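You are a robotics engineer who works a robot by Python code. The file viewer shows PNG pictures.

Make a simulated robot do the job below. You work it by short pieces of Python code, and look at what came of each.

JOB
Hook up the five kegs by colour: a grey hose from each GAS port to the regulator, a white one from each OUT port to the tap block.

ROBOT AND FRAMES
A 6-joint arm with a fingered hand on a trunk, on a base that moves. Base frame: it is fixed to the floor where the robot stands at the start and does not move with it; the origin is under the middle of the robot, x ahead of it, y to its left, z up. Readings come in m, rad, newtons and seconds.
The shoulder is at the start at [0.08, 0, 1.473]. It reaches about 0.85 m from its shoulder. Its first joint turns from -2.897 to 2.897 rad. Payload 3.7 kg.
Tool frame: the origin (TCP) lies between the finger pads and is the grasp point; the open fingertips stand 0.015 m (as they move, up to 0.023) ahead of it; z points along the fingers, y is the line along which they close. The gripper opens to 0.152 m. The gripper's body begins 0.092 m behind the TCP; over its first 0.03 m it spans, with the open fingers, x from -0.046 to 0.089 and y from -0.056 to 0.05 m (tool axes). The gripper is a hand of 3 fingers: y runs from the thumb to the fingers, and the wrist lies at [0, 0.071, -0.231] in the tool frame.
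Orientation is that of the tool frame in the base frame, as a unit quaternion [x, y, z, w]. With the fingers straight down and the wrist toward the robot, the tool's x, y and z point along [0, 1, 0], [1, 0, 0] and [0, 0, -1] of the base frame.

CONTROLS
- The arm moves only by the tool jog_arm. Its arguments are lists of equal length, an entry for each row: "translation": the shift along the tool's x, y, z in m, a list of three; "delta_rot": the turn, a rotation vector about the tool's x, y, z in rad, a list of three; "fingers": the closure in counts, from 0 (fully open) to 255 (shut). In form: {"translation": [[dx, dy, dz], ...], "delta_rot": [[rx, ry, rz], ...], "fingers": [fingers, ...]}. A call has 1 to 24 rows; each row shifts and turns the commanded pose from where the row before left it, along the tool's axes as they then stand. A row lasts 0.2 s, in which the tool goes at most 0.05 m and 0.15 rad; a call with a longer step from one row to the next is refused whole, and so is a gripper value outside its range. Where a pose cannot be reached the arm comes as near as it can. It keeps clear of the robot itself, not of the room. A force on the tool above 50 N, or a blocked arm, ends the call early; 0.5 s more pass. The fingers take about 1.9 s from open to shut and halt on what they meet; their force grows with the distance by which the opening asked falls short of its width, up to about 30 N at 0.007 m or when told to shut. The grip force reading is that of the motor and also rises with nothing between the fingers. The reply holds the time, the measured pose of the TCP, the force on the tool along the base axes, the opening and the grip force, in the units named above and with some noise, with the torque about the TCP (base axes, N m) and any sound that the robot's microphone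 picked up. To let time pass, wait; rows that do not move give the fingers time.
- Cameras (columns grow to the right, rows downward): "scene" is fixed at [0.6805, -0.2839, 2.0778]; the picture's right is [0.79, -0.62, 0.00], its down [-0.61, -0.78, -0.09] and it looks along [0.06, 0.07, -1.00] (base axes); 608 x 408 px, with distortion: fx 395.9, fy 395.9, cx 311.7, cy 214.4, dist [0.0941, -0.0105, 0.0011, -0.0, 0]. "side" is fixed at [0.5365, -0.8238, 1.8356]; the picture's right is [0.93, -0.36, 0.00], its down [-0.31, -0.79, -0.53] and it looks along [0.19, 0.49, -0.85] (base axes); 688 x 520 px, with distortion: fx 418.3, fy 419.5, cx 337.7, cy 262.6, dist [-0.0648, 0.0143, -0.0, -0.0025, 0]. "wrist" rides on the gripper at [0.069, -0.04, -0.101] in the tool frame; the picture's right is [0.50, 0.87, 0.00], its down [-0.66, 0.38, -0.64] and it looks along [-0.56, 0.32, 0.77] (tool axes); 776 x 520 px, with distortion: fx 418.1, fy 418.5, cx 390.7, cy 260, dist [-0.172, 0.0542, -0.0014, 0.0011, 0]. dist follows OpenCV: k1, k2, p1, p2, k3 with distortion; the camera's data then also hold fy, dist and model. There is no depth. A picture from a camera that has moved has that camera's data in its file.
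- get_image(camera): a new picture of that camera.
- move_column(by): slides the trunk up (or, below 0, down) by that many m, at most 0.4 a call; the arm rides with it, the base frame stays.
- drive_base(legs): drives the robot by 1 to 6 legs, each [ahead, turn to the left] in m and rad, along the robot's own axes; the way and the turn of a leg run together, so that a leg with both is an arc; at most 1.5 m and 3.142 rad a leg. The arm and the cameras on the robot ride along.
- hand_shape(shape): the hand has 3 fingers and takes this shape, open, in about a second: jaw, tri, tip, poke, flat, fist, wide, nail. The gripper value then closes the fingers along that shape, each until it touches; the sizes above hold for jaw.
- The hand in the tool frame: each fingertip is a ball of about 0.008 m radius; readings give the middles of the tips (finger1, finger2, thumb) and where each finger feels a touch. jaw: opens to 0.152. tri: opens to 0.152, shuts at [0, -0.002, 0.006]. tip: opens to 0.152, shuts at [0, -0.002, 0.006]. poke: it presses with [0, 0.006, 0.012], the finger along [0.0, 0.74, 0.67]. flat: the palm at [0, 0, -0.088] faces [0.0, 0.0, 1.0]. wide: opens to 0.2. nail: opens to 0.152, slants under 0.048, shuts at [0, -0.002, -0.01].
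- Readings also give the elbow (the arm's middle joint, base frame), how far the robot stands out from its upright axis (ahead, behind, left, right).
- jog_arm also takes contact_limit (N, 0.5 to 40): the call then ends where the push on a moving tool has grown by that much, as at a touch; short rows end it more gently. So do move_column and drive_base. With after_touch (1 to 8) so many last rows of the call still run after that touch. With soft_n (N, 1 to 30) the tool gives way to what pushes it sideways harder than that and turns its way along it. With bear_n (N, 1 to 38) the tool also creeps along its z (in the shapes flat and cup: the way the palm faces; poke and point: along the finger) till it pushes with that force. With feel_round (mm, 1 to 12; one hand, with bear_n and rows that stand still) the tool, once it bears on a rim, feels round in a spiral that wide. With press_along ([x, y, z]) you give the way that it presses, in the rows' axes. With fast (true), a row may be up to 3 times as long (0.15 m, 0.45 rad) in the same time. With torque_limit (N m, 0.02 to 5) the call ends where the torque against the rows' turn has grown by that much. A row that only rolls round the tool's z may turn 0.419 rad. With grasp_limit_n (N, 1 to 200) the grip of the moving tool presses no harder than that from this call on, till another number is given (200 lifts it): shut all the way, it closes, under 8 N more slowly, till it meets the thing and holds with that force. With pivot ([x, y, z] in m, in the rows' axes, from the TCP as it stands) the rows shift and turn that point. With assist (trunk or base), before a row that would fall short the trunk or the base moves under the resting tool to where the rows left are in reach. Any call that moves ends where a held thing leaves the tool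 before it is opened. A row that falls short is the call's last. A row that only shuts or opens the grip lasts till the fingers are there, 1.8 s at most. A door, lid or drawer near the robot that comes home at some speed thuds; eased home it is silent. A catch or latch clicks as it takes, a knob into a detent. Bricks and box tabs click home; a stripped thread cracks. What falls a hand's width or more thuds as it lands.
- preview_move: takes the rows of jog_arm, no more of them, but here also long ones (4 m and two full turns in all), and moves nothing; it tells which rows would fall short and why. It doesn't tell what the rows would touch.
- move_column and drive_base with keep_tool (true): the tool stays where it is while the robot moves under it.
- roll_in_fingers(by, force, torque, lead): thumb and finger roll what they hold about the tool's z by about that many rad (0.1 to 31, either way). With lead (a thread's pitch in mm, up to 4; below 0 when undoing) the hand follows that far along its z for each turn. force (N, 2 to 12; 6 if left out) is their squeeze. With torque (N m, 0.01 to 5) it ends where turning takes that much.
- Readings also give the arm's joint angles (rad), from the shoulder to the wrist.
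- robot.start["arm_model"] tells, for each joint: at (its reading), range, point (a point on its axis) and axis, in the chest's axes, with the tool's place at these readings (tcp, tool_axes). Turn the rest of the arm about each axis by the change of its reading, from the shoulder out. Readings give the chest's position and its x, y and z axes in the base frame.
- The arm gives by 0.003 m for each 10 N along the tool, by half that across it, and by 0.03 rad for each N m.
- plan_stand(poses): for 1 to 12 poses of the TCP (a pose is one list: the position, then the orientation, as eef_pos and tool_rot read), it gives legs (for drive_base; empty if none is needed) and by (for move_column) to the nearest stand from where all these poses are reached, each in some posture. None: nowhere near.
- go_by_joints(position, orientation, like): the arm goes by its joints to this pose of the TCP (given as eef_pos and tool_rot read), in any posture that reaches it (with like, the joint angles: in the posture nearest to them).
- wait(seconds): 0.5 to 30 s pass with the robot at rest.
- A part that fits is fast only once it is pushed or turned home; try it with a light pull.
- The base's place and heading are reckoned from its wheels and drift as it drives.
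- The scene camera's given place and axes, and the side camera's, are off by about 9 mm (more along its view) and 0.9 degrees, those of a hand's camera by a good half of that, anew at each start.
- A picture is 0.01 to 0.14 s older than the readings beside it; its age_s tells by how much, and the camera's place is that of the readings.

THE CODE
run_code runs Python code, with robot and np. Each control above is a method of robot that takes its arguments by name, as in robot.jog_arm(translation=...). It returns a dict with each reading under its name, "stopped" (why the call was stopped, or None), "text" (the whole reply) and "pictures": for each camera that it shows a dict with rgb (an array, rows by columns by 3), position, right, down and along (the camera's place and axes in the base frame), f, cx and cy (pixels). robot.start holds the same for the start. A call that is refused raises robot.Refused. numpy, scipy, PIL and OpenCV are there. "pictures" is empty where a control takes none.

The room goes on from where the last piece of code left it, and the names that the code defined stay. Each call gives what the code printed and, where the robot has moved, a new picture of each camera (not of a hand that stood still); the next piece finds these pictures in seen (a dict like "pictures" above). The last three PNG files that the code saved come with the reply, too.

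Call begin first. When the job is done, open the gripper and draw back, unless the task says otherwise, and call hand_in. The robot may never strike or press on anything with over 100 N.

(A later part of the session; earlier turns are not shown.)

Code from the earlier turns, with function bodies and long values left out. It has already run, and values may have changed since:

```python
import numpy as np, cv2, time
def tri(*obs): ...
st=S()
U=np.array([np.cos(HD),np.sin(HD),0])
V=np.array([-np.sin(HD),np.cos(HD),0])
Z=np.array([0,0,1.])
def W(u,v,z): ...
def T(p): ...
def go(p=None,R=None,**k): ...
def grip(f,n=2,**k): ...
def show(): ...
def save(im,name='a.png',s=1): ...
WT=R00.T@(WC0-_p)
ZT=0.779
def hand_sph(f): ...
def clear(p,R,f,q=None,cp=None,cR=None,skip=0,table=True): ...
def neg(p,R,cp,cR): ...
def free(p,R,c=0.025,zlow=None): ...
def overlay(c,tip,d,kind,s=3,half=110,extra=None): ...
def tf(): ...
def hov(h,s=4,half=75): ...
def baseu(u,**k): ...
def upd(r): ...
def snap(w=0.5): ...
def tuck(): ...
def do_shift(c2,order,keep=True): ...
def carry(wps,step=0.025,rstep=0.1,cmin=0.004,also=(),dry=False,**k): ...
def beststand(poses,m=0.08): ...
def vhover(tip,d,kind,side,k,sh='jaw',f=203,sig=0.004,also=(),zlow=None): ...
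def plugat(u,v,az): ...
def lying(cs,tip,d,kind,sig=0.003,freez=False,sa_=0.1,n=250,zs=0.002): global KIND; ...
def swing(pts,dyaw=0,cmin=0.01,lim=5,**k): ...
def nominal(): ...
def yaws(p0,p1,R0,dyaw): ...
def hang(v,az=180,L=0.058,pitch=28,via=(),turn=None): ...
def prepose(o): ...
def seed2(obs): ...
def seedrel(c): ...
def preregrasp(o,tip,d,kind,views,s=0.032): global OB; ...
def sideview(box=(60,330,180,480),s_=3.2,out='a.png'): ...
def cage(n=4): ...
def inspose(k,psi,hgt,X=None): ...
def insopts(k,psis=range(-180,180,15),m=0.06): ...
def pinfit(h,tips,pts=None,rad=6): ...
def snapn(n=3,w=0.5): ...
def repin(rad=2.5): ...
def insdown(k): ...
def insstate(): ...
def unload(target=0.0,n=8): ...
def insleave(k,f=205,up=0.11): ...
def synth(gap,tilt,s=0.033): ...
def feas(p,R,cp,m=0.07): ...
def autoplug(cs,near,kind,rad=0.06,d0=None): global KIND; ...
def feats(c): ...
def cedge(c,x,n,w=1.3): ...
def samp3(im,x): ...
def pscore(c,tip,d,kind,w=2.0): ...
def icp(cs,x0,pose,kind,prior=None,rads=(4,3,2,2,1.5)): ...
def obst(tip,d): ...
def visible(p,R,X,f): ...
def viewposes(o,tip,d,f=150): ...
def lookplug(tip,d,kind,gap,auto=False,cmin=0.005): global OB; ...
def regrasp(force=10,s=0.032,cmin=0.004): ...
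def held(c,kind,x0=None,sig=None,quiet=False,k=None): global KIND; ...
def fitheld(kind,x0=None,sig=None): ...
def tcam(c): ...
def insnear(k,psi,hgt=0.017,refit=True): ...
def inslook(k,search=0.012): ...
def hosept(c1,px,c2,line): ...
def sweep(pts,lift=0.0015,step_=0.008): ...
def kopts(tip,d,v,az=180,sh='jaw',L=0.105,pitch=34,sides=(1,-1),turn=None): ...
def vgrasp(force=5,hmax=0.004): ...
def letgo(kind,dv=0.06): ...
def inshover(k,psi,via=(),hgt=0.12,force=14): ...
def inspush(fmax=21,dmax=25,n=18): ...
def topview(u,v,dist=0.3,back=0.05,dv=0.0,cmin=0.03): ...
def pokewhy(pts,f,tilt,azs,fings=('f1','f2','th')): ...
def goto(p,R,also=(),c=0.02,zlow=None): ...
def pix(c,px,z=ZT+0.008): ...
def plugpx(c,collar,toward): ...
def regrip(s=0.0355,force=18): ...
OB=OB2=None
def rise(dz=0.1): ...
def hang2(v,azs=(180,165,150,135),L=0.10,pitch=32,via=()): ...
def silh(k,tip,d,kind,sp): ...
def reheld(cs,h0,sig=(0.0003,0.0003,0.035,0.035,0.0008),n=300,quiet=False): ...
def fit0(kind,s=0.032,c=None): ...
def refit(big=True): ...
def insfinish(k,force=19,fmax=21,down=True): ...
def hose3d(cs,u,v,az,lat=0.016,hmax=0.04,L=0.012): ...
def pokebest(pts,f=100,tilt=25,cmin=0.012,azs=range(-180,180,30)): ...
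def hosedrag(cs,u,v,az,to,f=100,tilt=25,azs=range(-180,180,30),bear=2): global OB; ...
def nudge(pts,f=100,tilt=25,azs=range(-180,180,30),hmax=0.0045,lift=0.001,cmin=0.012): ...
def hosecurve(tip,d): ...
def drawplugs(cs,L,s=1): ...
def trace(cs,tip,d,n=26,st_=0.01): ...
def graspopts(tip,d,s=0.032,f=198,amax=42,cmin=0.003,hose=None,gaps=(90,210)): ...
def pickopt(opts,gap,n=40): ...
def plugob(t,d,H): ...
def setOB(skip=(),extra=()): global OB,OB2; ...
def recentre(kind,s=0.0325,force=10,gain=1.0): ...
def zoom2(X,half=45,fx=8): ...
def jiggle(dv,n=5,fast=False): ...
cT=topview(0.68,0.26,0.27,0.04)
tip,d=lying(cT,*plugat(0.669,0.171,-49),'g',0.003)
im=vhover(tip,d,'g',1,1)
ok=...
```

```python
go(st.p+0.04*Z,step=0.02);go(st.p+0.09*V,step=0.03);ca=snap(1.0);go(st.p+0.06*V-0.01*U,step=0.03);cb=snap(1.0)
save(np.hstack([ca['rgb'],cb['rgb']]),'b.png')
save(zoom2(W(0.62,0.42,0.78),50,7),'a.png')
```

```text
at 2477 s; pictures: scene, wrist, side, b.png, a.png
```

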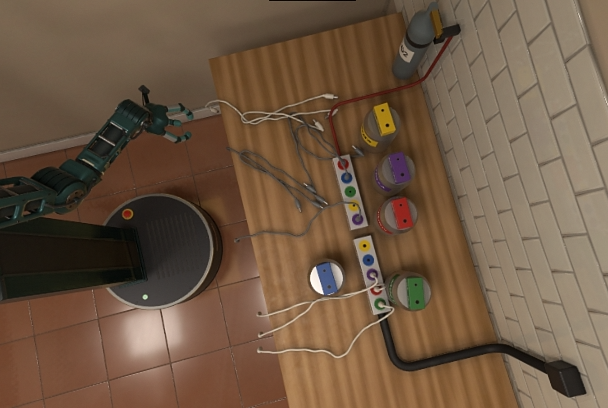

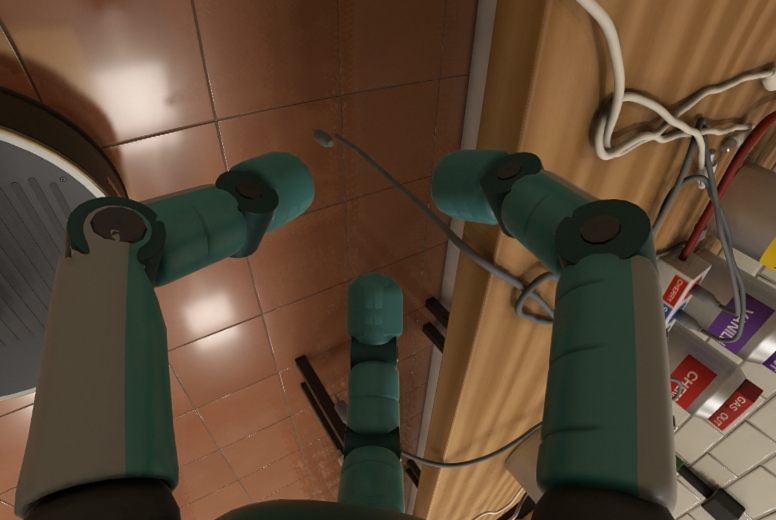

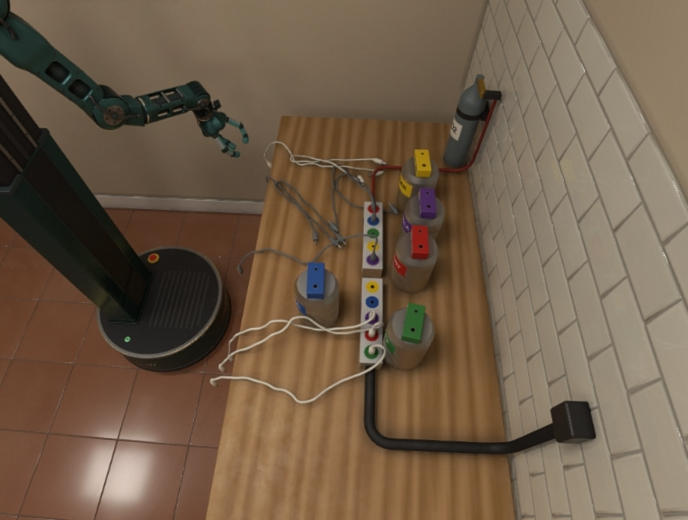

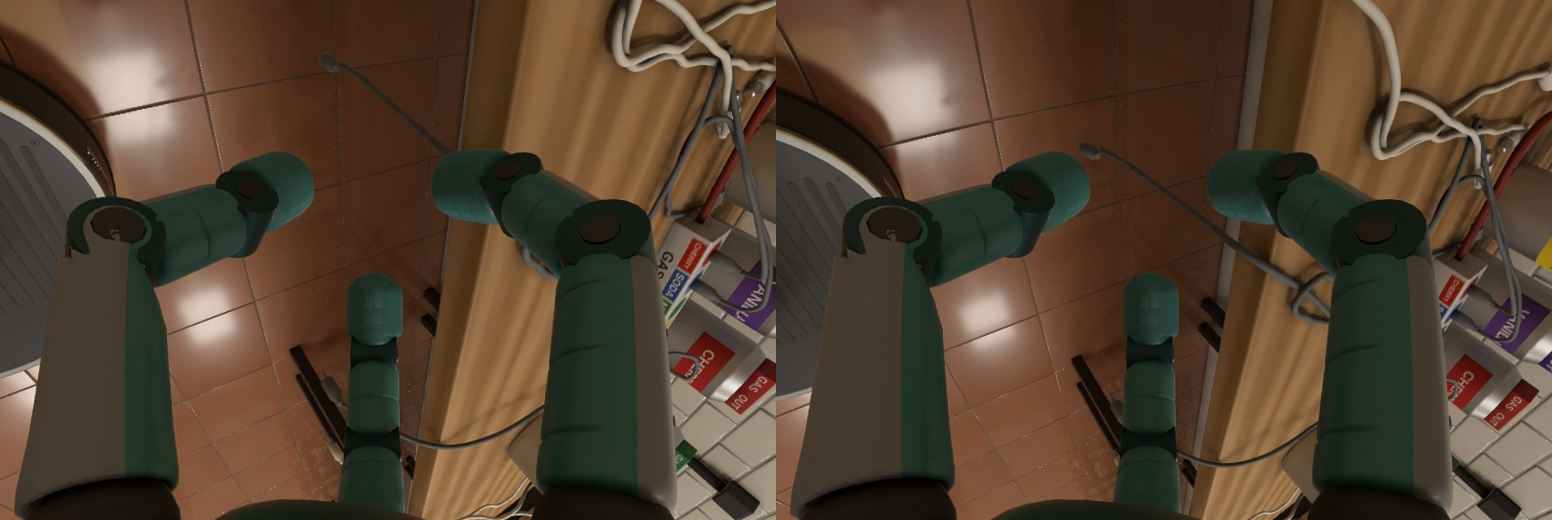

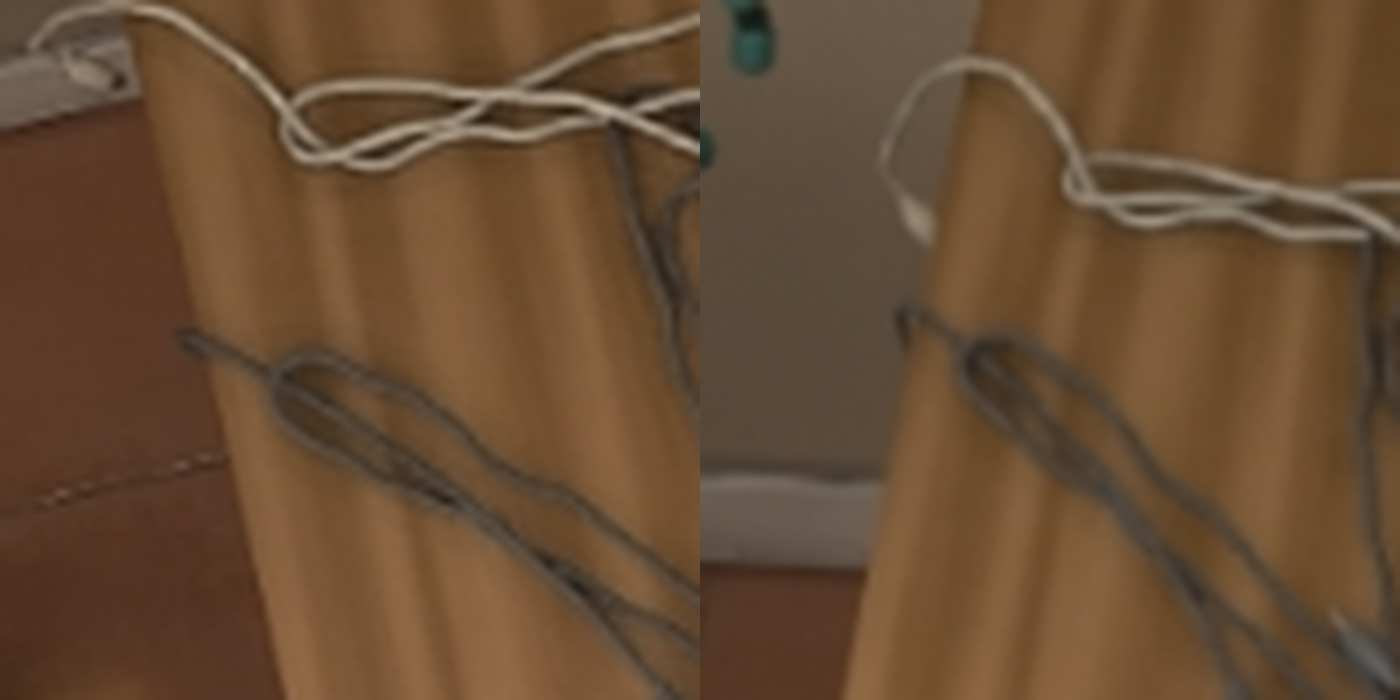

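```python
X,e=tri((ca,(329,63)),(cb,(322,137)));print(T(X),e)
tH,dH=autoplug([ca,cb],X,'g',0.02);HOSE=trace([ca,cb],tH,dH,n=34);print(T(HOSE[::3]).round(3))
save(drawplugs([ca,cb],[(tH,dH,'g',HOSE)]),'b.png')
TAILS=[-0.14,-0.19,-0.235,0.13,0.62];setOB()
for gap in (90,210): pickopt(graspopts(tH,dH,cmin=0.008),gap)
```

```text
[0.5156 0.4908 0.6353] 0.009918013617737375
fit score -0.06 rms 0.46 n 47 tip [0.5318 0.4627 0.6324] az -17.5 el 21.8 moved [  2.5 -11.1   6.2]
[[0.486 0.477 0.613]
 [0.469 0.484 0.633]
 [0.467 0.486 0.663]
 [0.47  0.494 0.692]
 [0.47  0.505 0.719]
 [0.478 0.518 0.745]
 [0.488 0.512 0.771]
 [0.509 0.491 0.774]
 [0.529 0.471 0.764]
 [0.541 0.445 0.755]
 [0.543 0.416 0.756]
 [0.547 0.387 0.752]]
gap 90 none
gap 210 none
at 2477 s; pictures: b.png
```

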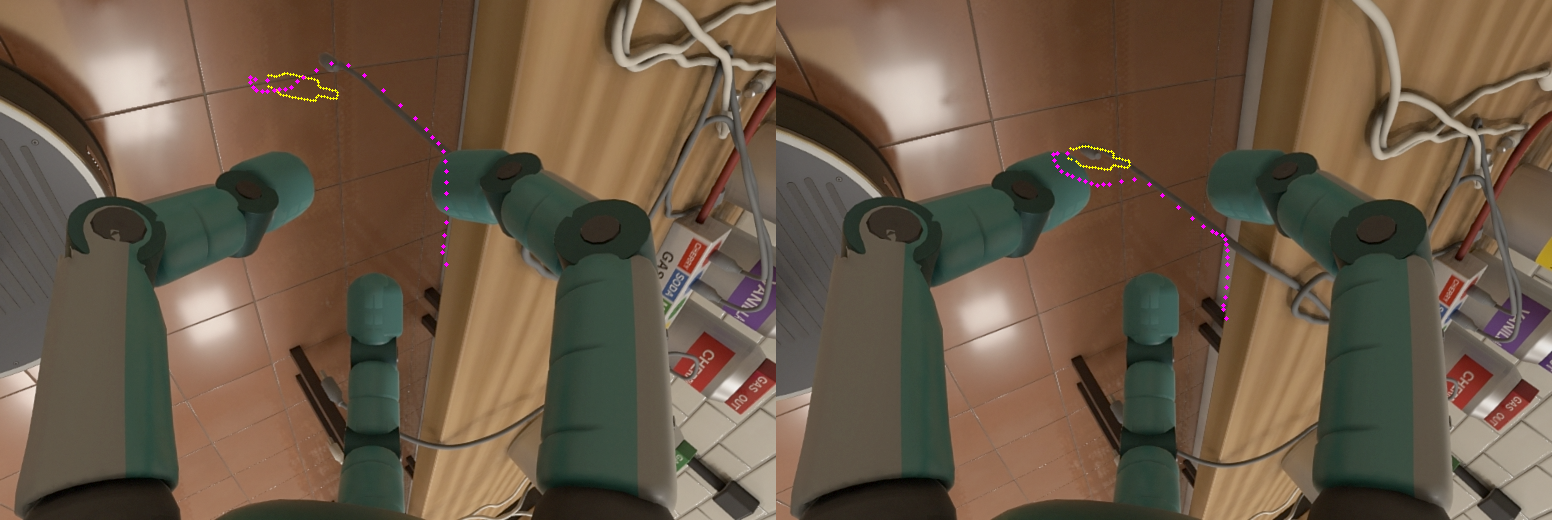

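```python
HOSE=None
cb=snap(6.0);cb2=snap(0.5);go(st.p-0.10*V,step=0.03);ca=snap(1.0)
save(np.hstack([ca['rgb'],cb['rgb']]),'b.png');save(np.hstack([cb['rgb'][80:220,250:390],cb2['rgb'][80:220,250:390]]),'c.png',4)
save(zoom2(W(0.65,0.35,0.78),50,7),'a.png')
```

```text
at 2488 s; pictures: scene, wrist, side, b.png, c.png, a.png
```

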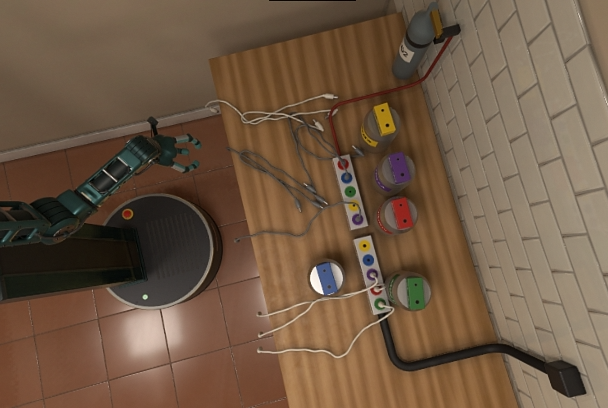

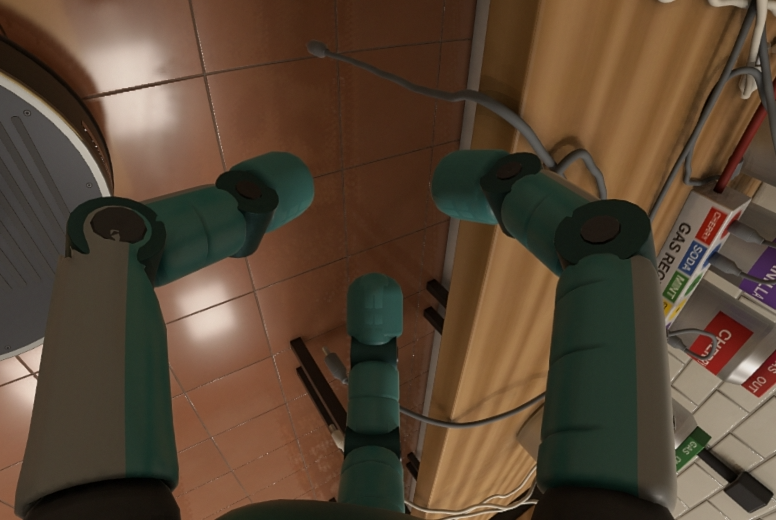

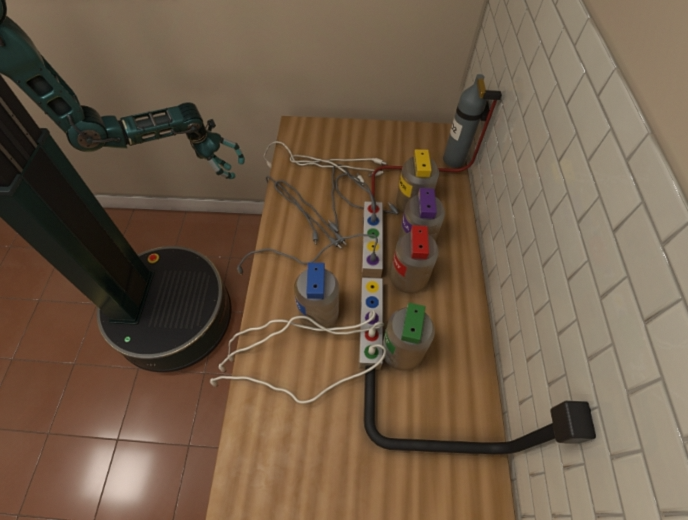

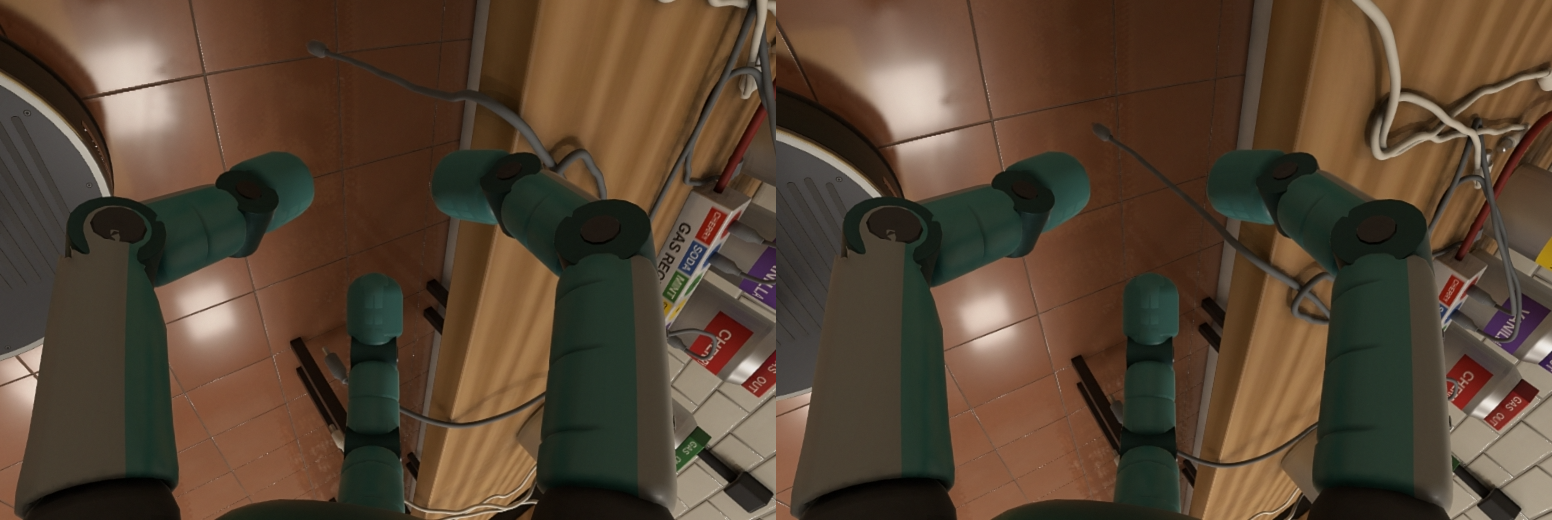

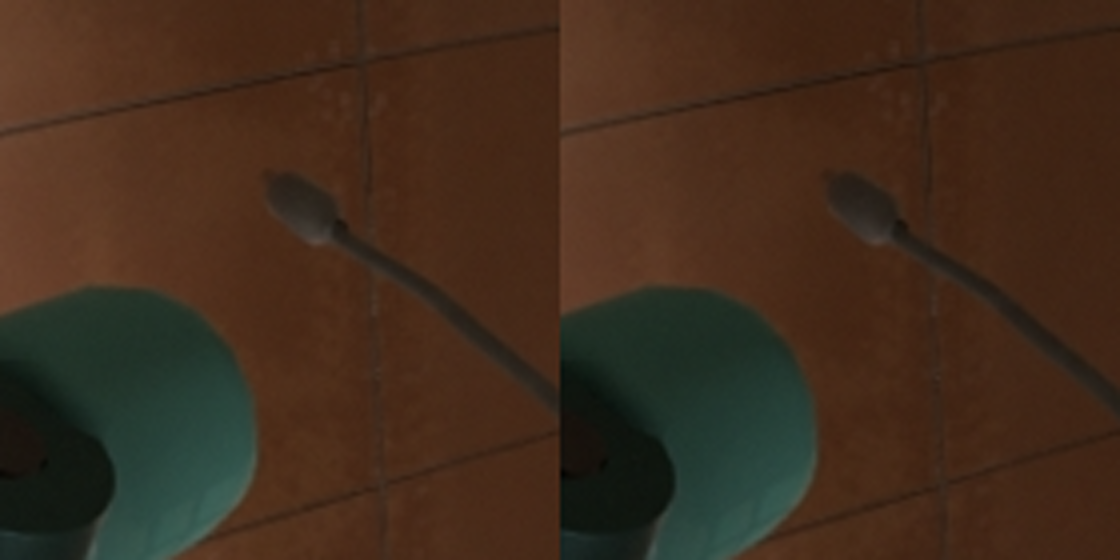

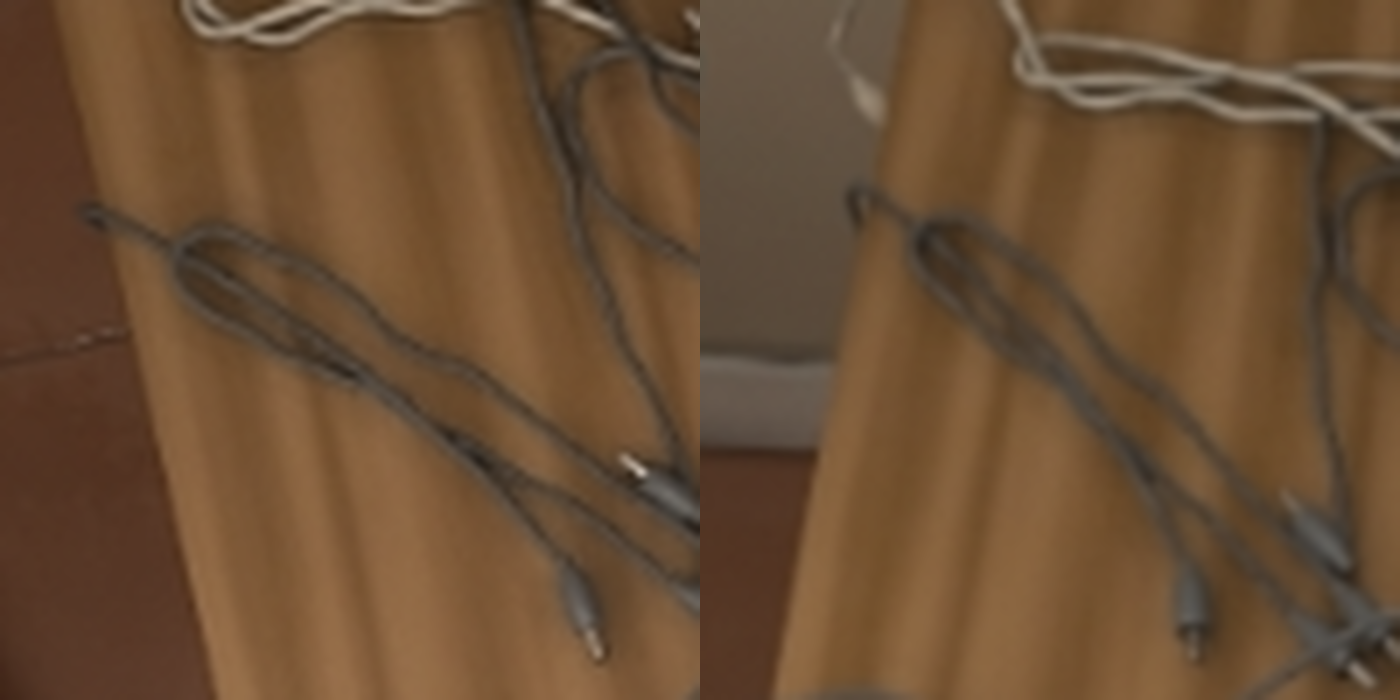

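```python
X,e=tri((ca,(317,49)),(cb,(325,132)));print(T(X),e)
tH,dH=lying([ca,cb],X-0.028*Z,-Z,'g',sig=.003,freez=True,sa_=.15,zs=.004,n=500);HOSE=trace([ca,cb],tH,dH,n=40);print(T(HOSE[::3]).round(3))
save(drawplugs([ca,cb],[(tH,dH,'g',HOSE)]),'b.png')
for gap in (90,210): pickopt(graspopts(tH,dH,cmin=0.008),gap)
```

```text
[0.5806 0.4197 0.4658] 0.0005826488403345971
fit score 0.60 rms 0.39 n 53 tip [0.5883 0.4147 0.4359] az -35.4 el -74.7 moved [ 7.7 -5.  -1.9]
[[0.577 0.423 0.486]
 [0.579 0.423 0.516]
 [0.581 0.424 0.546]
 [0.58  0.424 0.576]
 [0.578 0.427 0.605]
 [0.574 0.429 0.635]
 [0.573 0.43  0.665]
 [0.567 0.436 0.694]
 [0.56  0.443 0.722]
 [0.552 0.449 0.75 ]
 [0.55  0.451 0.78 ]
 [0.571 0.432 0.786]]
gap 90 a 19 ro -30 gapaz -64 clr 9.7 other 48.7 stand [0.28 0.24 1.22] q [-0.97  0.04  0.9   0.09 -0.64  1.85]
gap 210 a 15 ro 0 gapaz -29 clr 45.0 other 37.1 stand [0.24 0.24 1.12] q [-1.09  0.31  0.77 -0.74 -1.87 -0.24]
at 2488 s; pictures: b.png
```

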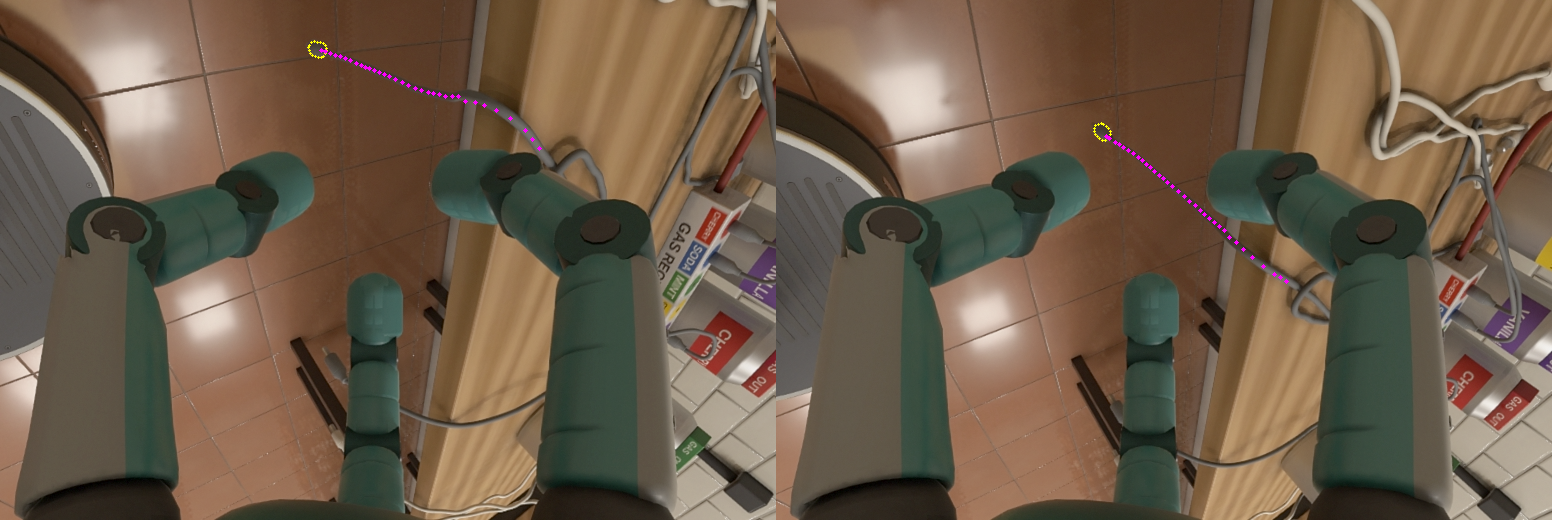

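```python
o=pickopt(graspopts(tH,dH,cmin=0.008),210);R=o['R'];print(T(R[:,2]),T(o['p']+R@WT))
p=W(0.40,0.48,0.86);grip(150,2);goto(p,R);show()
print(min(clear(st.p-t*Z,st.R,st.f,st.q,st.cp-t*Z,st.cR)[0] for t in np.linspace(0,0.35,15)))
upd(robot.move_column(by=float(1.125-st.cp[2]),contact_limit=8));show();c=snap();save(drawplugs([c],[(tH,dH,'g',HOSE)]),'b.png')
```

```text
gap 210 a 15 ro 0 gapaz -29 clr 45.0 other 37.1 stand [0.24 0.24 1.12] q [-1.09  0.31  0.77 -0.74 -1.87 -0.24]
[ 0.4247 -0.2712 -0.8637] [0.4852 0.5515 0.6513]
uvz [0.3997 0.4807 0.8598] z-axis [ 0.4202 -0.2715 -0.8659] y-axis [ 0.0502  0.9597 -0.2765] q [-1.117  0.492  0.625 -0.728 -1.909 -0.257] F [-0.2, 0.2, 0.0] open 0.0633 gf 0.1 chest [0.0408 0.2432 1.4714]
0.10424180329962741
uvz [0.4    0.4803 0.5135] z-axis [ 0.4198 -0.2718 -0.8659] y-axis [ 0.052   0.9597 -0.2761] q [-1.115  0.499  0.607 -0.724 -1.902 -0.246] F [-0.2, 0.3, 0.3] open 0.0633 gf 0.0 chest [0.0419 0.2415 1.1254]
at 2517 s; pictures: scene, wrist, side, b.png
```

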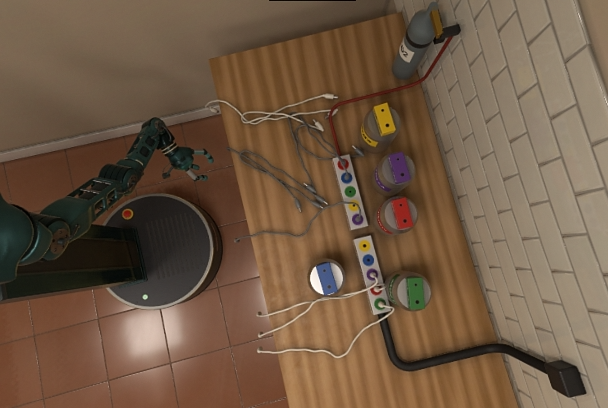

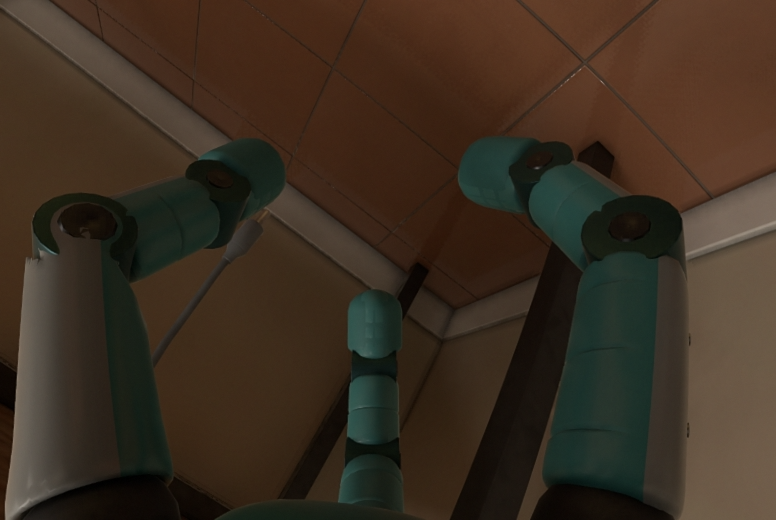

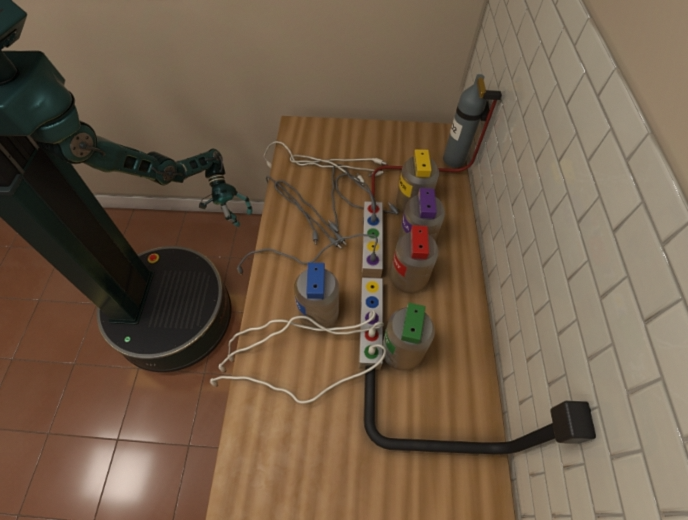

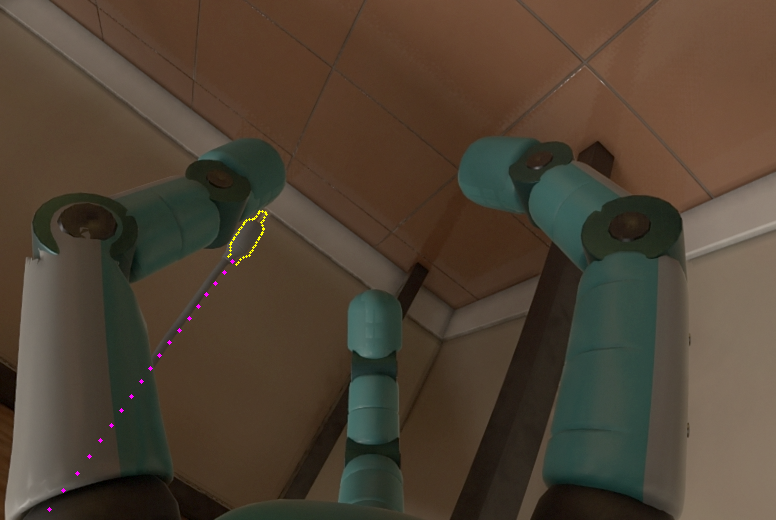

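```python
tH,dH=lying([ca,cb,c],tH,dH,'g',sig=.002,freez=True,sa_=.06,zs=.002,n=200)
im=lookplug(tH,dH,'g',210,cmin=.008);save(im,'b.png');show()
```

```text
fit score 0.56 rms 0.43 n 118 tip [0.5867 0.4172 0.4352] az -6.9 el -82.7 moved [-1.6  2.5 -0.7]
gap 210 a 19 ro 0 gapaz -19 clr 46.7 other 75.9 stand [0.12 0.24 1.12] q [-0.8   0.44  0.61 -0.94 -1.47 -0.51]
Traceback (most recent call last):
  File "code244", line 2, in <module>
    im=lookplug(tH,dH,'g',210,cmin=.008);save(im,'b.png');show()
Exception: column would come too low
at 2528 s; pictures: scene, wrist, side
```

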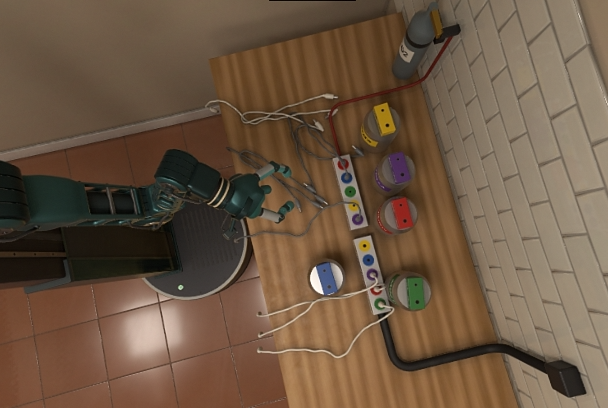

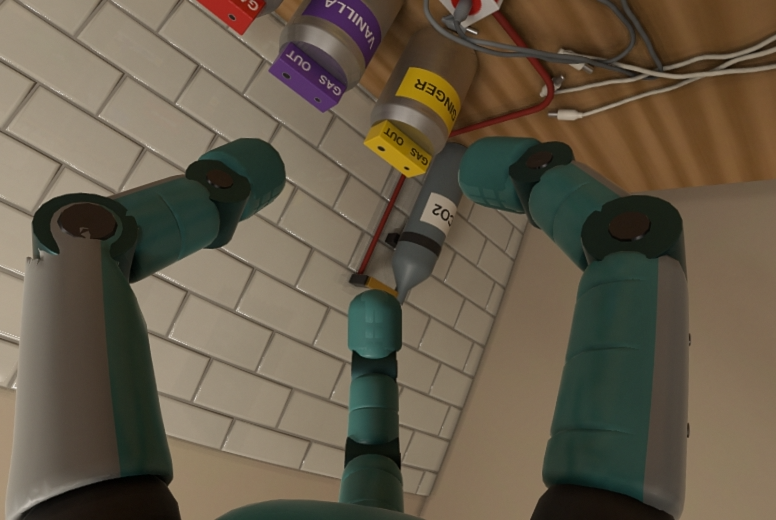

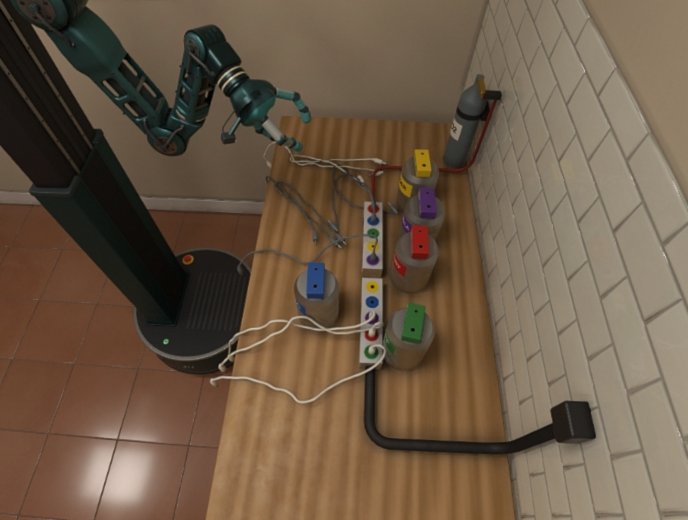

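```python
def deeplook(tip,d,kind,gap,cmin=0.008):
    global OB
    o=pickopt(graspopts(tip,d,cmin=cmin),gap);R=o['R'];P=viewposes(o,tip,d);poses=[(P[0],R),(P[1],R),prepose(o)[:2],(o['p'],R)]
    for back in (0.0,0.03,0.06,0.09,0.12):
        p0=P[0]-back*U;b=beststand([(p0,R)]+poses) or beststand([(p0,R)]+poses,0.05)
        if b is None: continue
        cp=b[1];dz=1.473-cp[2];q=neg(p0,R,cp,st.cR);H=hand_sph(150);ob=np.vstack([obst(tip,d),OB2])
        low=min(clear(p0+t*Z,R,150,q,cp+t*Z,st.cR)[0] for t in np.linspace(0,dz,20))
        lo2=min((np.linalg.norm((p0+t*Z+H[:,:3]@R.T)[:,None]-ob[None],axis=2)-H[:,3:4]).min() for t in np.linspace(0,dz,30))
        print('back',back,T(cp).round(2),'clr %.3f hoses %.3f'%(low,lo2))
        if low>0.02 and lo2>0.015: break
    else: raise Exception('no descent')
    if st.cp[2]<1.46: raise Exception('raise first')
    grip(150,2,grasp_limit_n=200)
    if np.linalg.norm((cp-st.cp)[:2])>0.008: tuck();do_shift(cp,'b',False)
    OB=ob
    try: free(p0+(st.cp[2]-cp[2])*Z,R,c=0.012)
    finally: OB=OB2
    if st.cp[2]-cp[2]>0.01: upd(robot.move_column(by=float(cp[2]-st.cp[2])))
    go(P[0],R,step=0.02);cs=[snap(1.0)];go(P[1],R,step=0.02);cs.append(snap(0.7))
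    t,dd=lying(cs,tip,d,kind,sig=.004,freez=True,sa_=.08,zs=.003,n=400)
    st.re=dict(o=o,tip=t,d=dd,kind=kind,s=0.032,cs=cs,gap=gap);return np.hstack([overlay(c,t,dd,kind,s=2,half=90) for c in cs])
im=deeplook(tH,dH,'g',210);save(im,'b.png');show()
```

```text
gap 210 a 19 ro 0 gapaz -19 clr 46.7 other 75.9 stand [0.28 0.24 1.17] q [-1.2   0.2   0.76 -0.72 -1.66 -0.22]
back 0.0 [0.2  0.24 1.12] clr -0.031 hoses -0.001
back 0.03 [0.2  0.24 1.12] clr -0.001 hoses 0.025
back 0.06 [0.16 0.24 1.12] clr 0.029 hoses 0.055
fit score 0.58 rms 0.34 n 265 tip [0.5809 0.4174 0.4349] az 30.7 el -88.9 moved [-5.8  0.2 -0.3]
uvz [0.5533 0.4282 0.4732] z-axis [ 0.4265 -0.1158 -0.897 ] y-axis [-0.1539  0.968  -0.1981] q [-0.96   0.258  0.922 -0.867 -1.665 -0.52 ] F [-0.2, 0.4, -0.7] open 0.0633 gf 0.1 chest [0.1611 0.2395 1.119 ]
at 2544 s; pictures: scene, wrist, side, b.png
```

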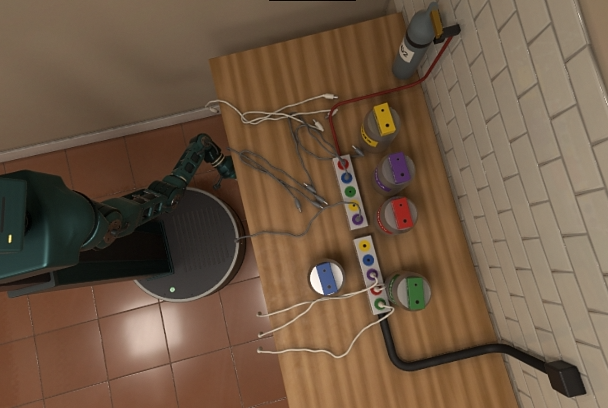

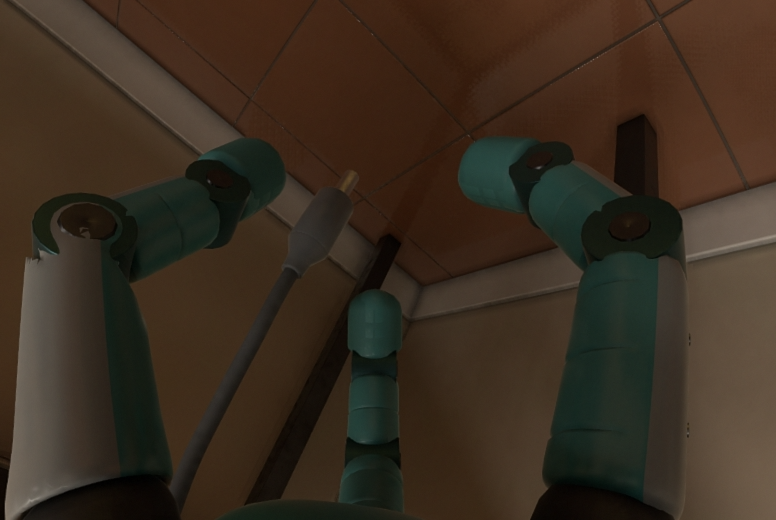

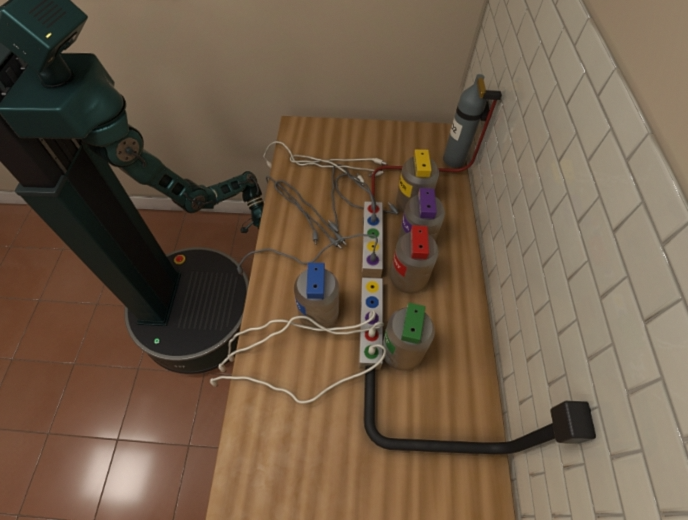

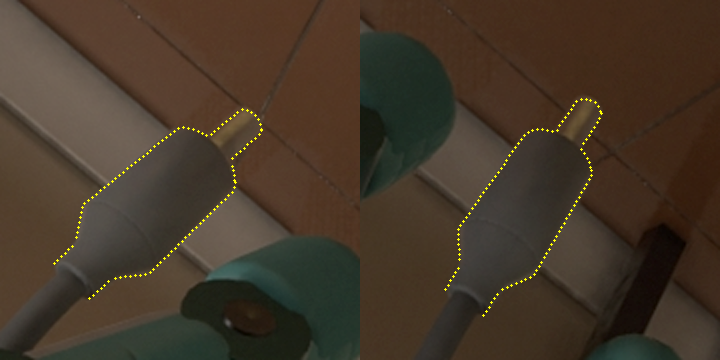

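```python
ok=regrasp(10,s=.032,cmin=.008);print(ok)
if ok: h=fit0('g');save(hov(h),'b.png');show()
```

```text
a 24 ro 0 clr 38.7
  f 255 r [15.7 13.1 14.2] z [6.  5.4 5.3] open 0.0125 gf 5.1 touch [[0.0081, 0.004, 0.0083], [-0.0061, 0.0029, 0.0051], [-0.0007, -0.0081, 0.0065]] F [-0.   0.1  0.2]
cage centre [ 1.8 -0.4] R 8.3 gaps [148. 117.  95.] gf 10.1
True
reheld: sc 55.1 rms 0.57 n 115 pin 27 centre 1.4 -0.7 tilt 14.7 4.6 s 31.0 moved [-0. -0. -0.]
uvz [0.5788 0.418  0.4716] z-axis [ 0.4149 -0.0365 -0.9091] y-axis [-0.1174  0.9887 -0.0932] q [-0.841  0.232  0.998 -0.829 -1.571 -0.567] F [1.0, 0.5, -0.2] open 0.0134 gf 10.0 chest [0.1611 0.2395 1.119 ]
at 2558 s; pictures: scene, wrist, side, b.png
```

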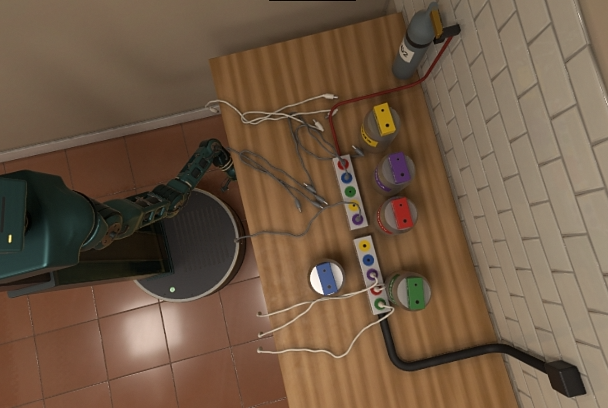

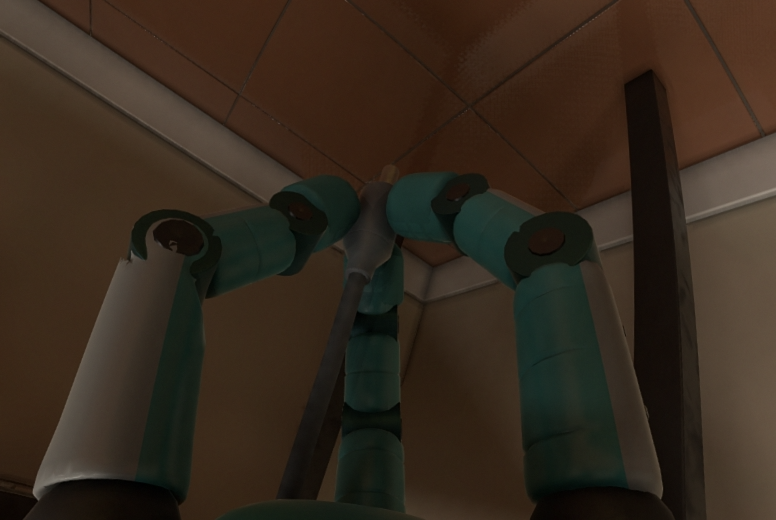

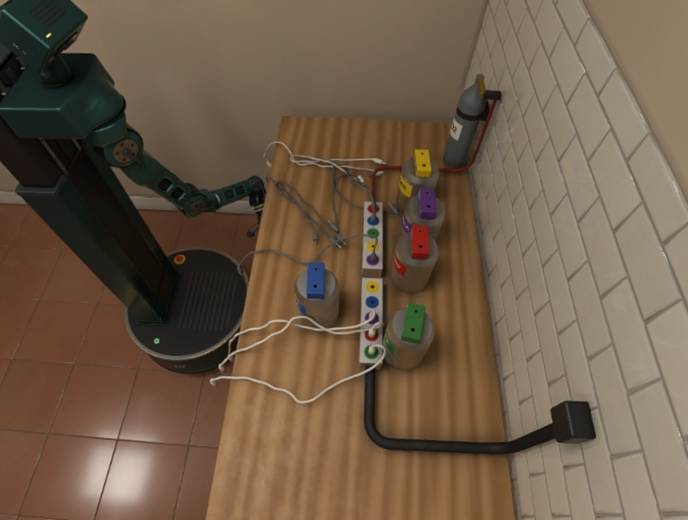

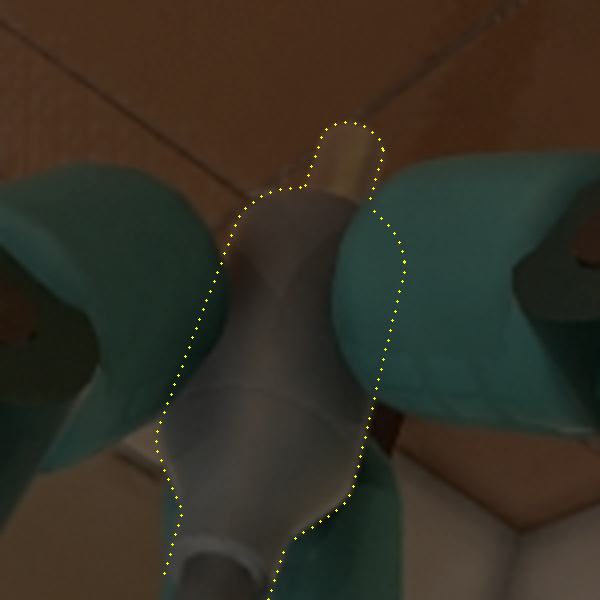

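```python
HOSE=None;R=st.R.copy()
ok=carry([(W(0.49,0.42,0.49),R),(W(0.41,0.43,0.60),R),(W(0.39,0.44,0.80),R),(W(0.45,0.45,0.96),R),(W(0.56,0.46,1.04),R)],step=0.02);print(ok);tf();cage();show()
save(zoom2(W(0.62,0.38,0.85),60,6),'a.png')
```

```text
stand -> [0.082 0.239 1.12 ]
  stand -> [-0.048  0.239  1.168]
  stand -> [-0.047  0.24   1.323]
  stand -> [-0.049  0.241  1.471]
True
  f 255 r [13.9 12.8 12.6] z [5.1 5.7 5.6] open 0.0127 gf 10.3 touch [[0.007, 0.0064, 0.0067], [-0.0069, 0.0047, 0.0041], [-0.0004, -0.0067, 0.0055]] F [-0.2 -0.4  0.4]
cage centre [0.1 1.1] R 7.8 gaps [128. 127. 105.] gf 10.0
uvz [0.5605 0.4628 1.0419] z-axis [ 0.4203 -0.0334 -0.9068] y-axis [-0.125   0.9877 -0.0943] q [-0.628  0.731  0.988 -0.895 -1.719 -1.079] F [0.6, 1.2, -0.6] open 0.0132 gf 10.0 chest [-0.0494  0.2408  1.4699]
at 2584 s; pictures: scene, wrist, side, a.png
```

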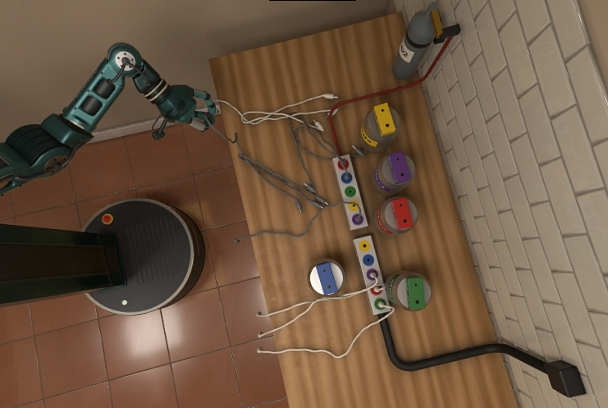

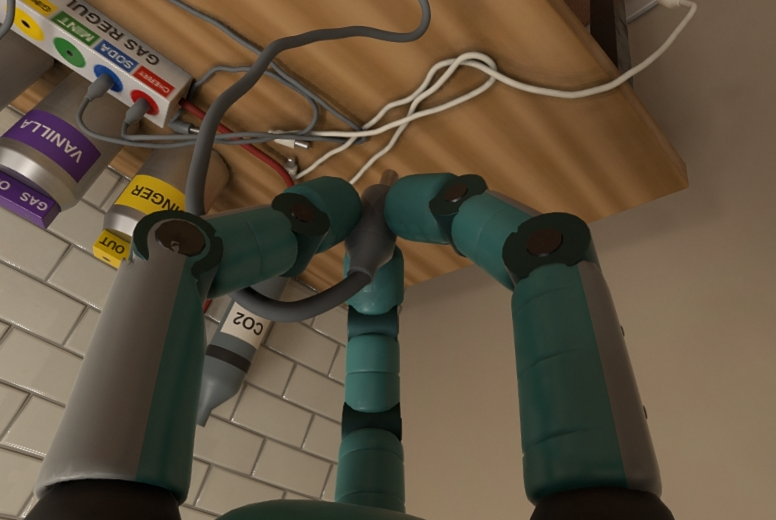

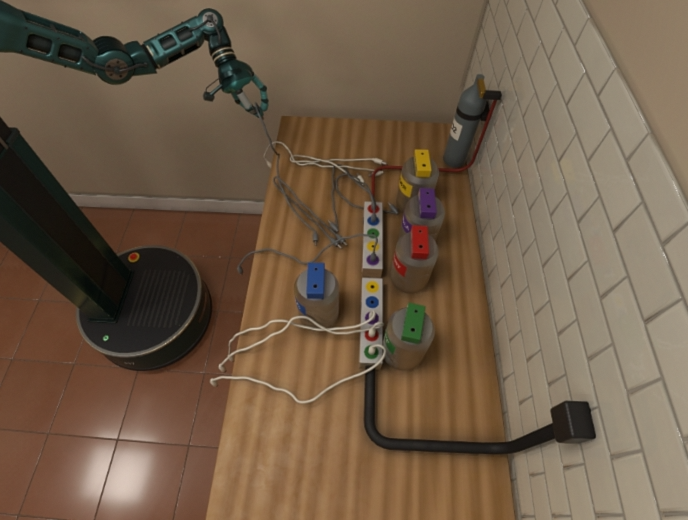

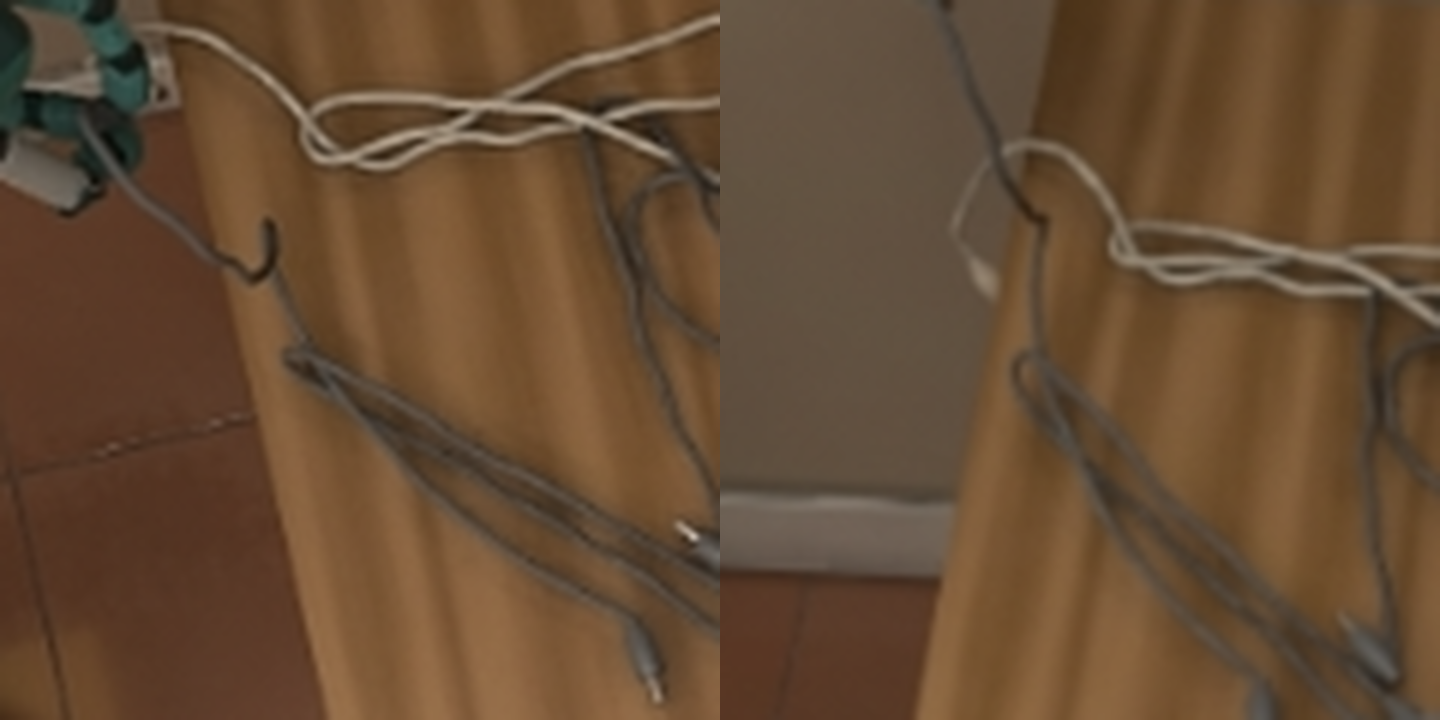

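```python
nominal();baseu(0.08,keep_tool=True);ok=swing([W(0.60,0.46,1.15),W(0.62,0.45,1.26)],sp=0.02,lim=3);tf()
save(zoom2(W(0.64,0.36,0.88),60,6),'a.png')
```

```text
swing end [0.618 0.449 1.261] tilt 36.0 q [-0.75  0.49  2.07 -1.13 -1.85 -1.28] F [-0.8 -0.6 -0.9]
  f 255 r [13.5 13.7 12.6] z [4.4 6.  5.6] open 0.0128 gf 10.0 touch [[0.0062, 0.0043, 0.0058], [-0.0078, 0.0038, 0.0051], [-0.002, -0.0072, 0.0055]] F [-0.8 -0.6 -0.9]
at 2599 s; pictures: scene, wrist, side, a.png
```

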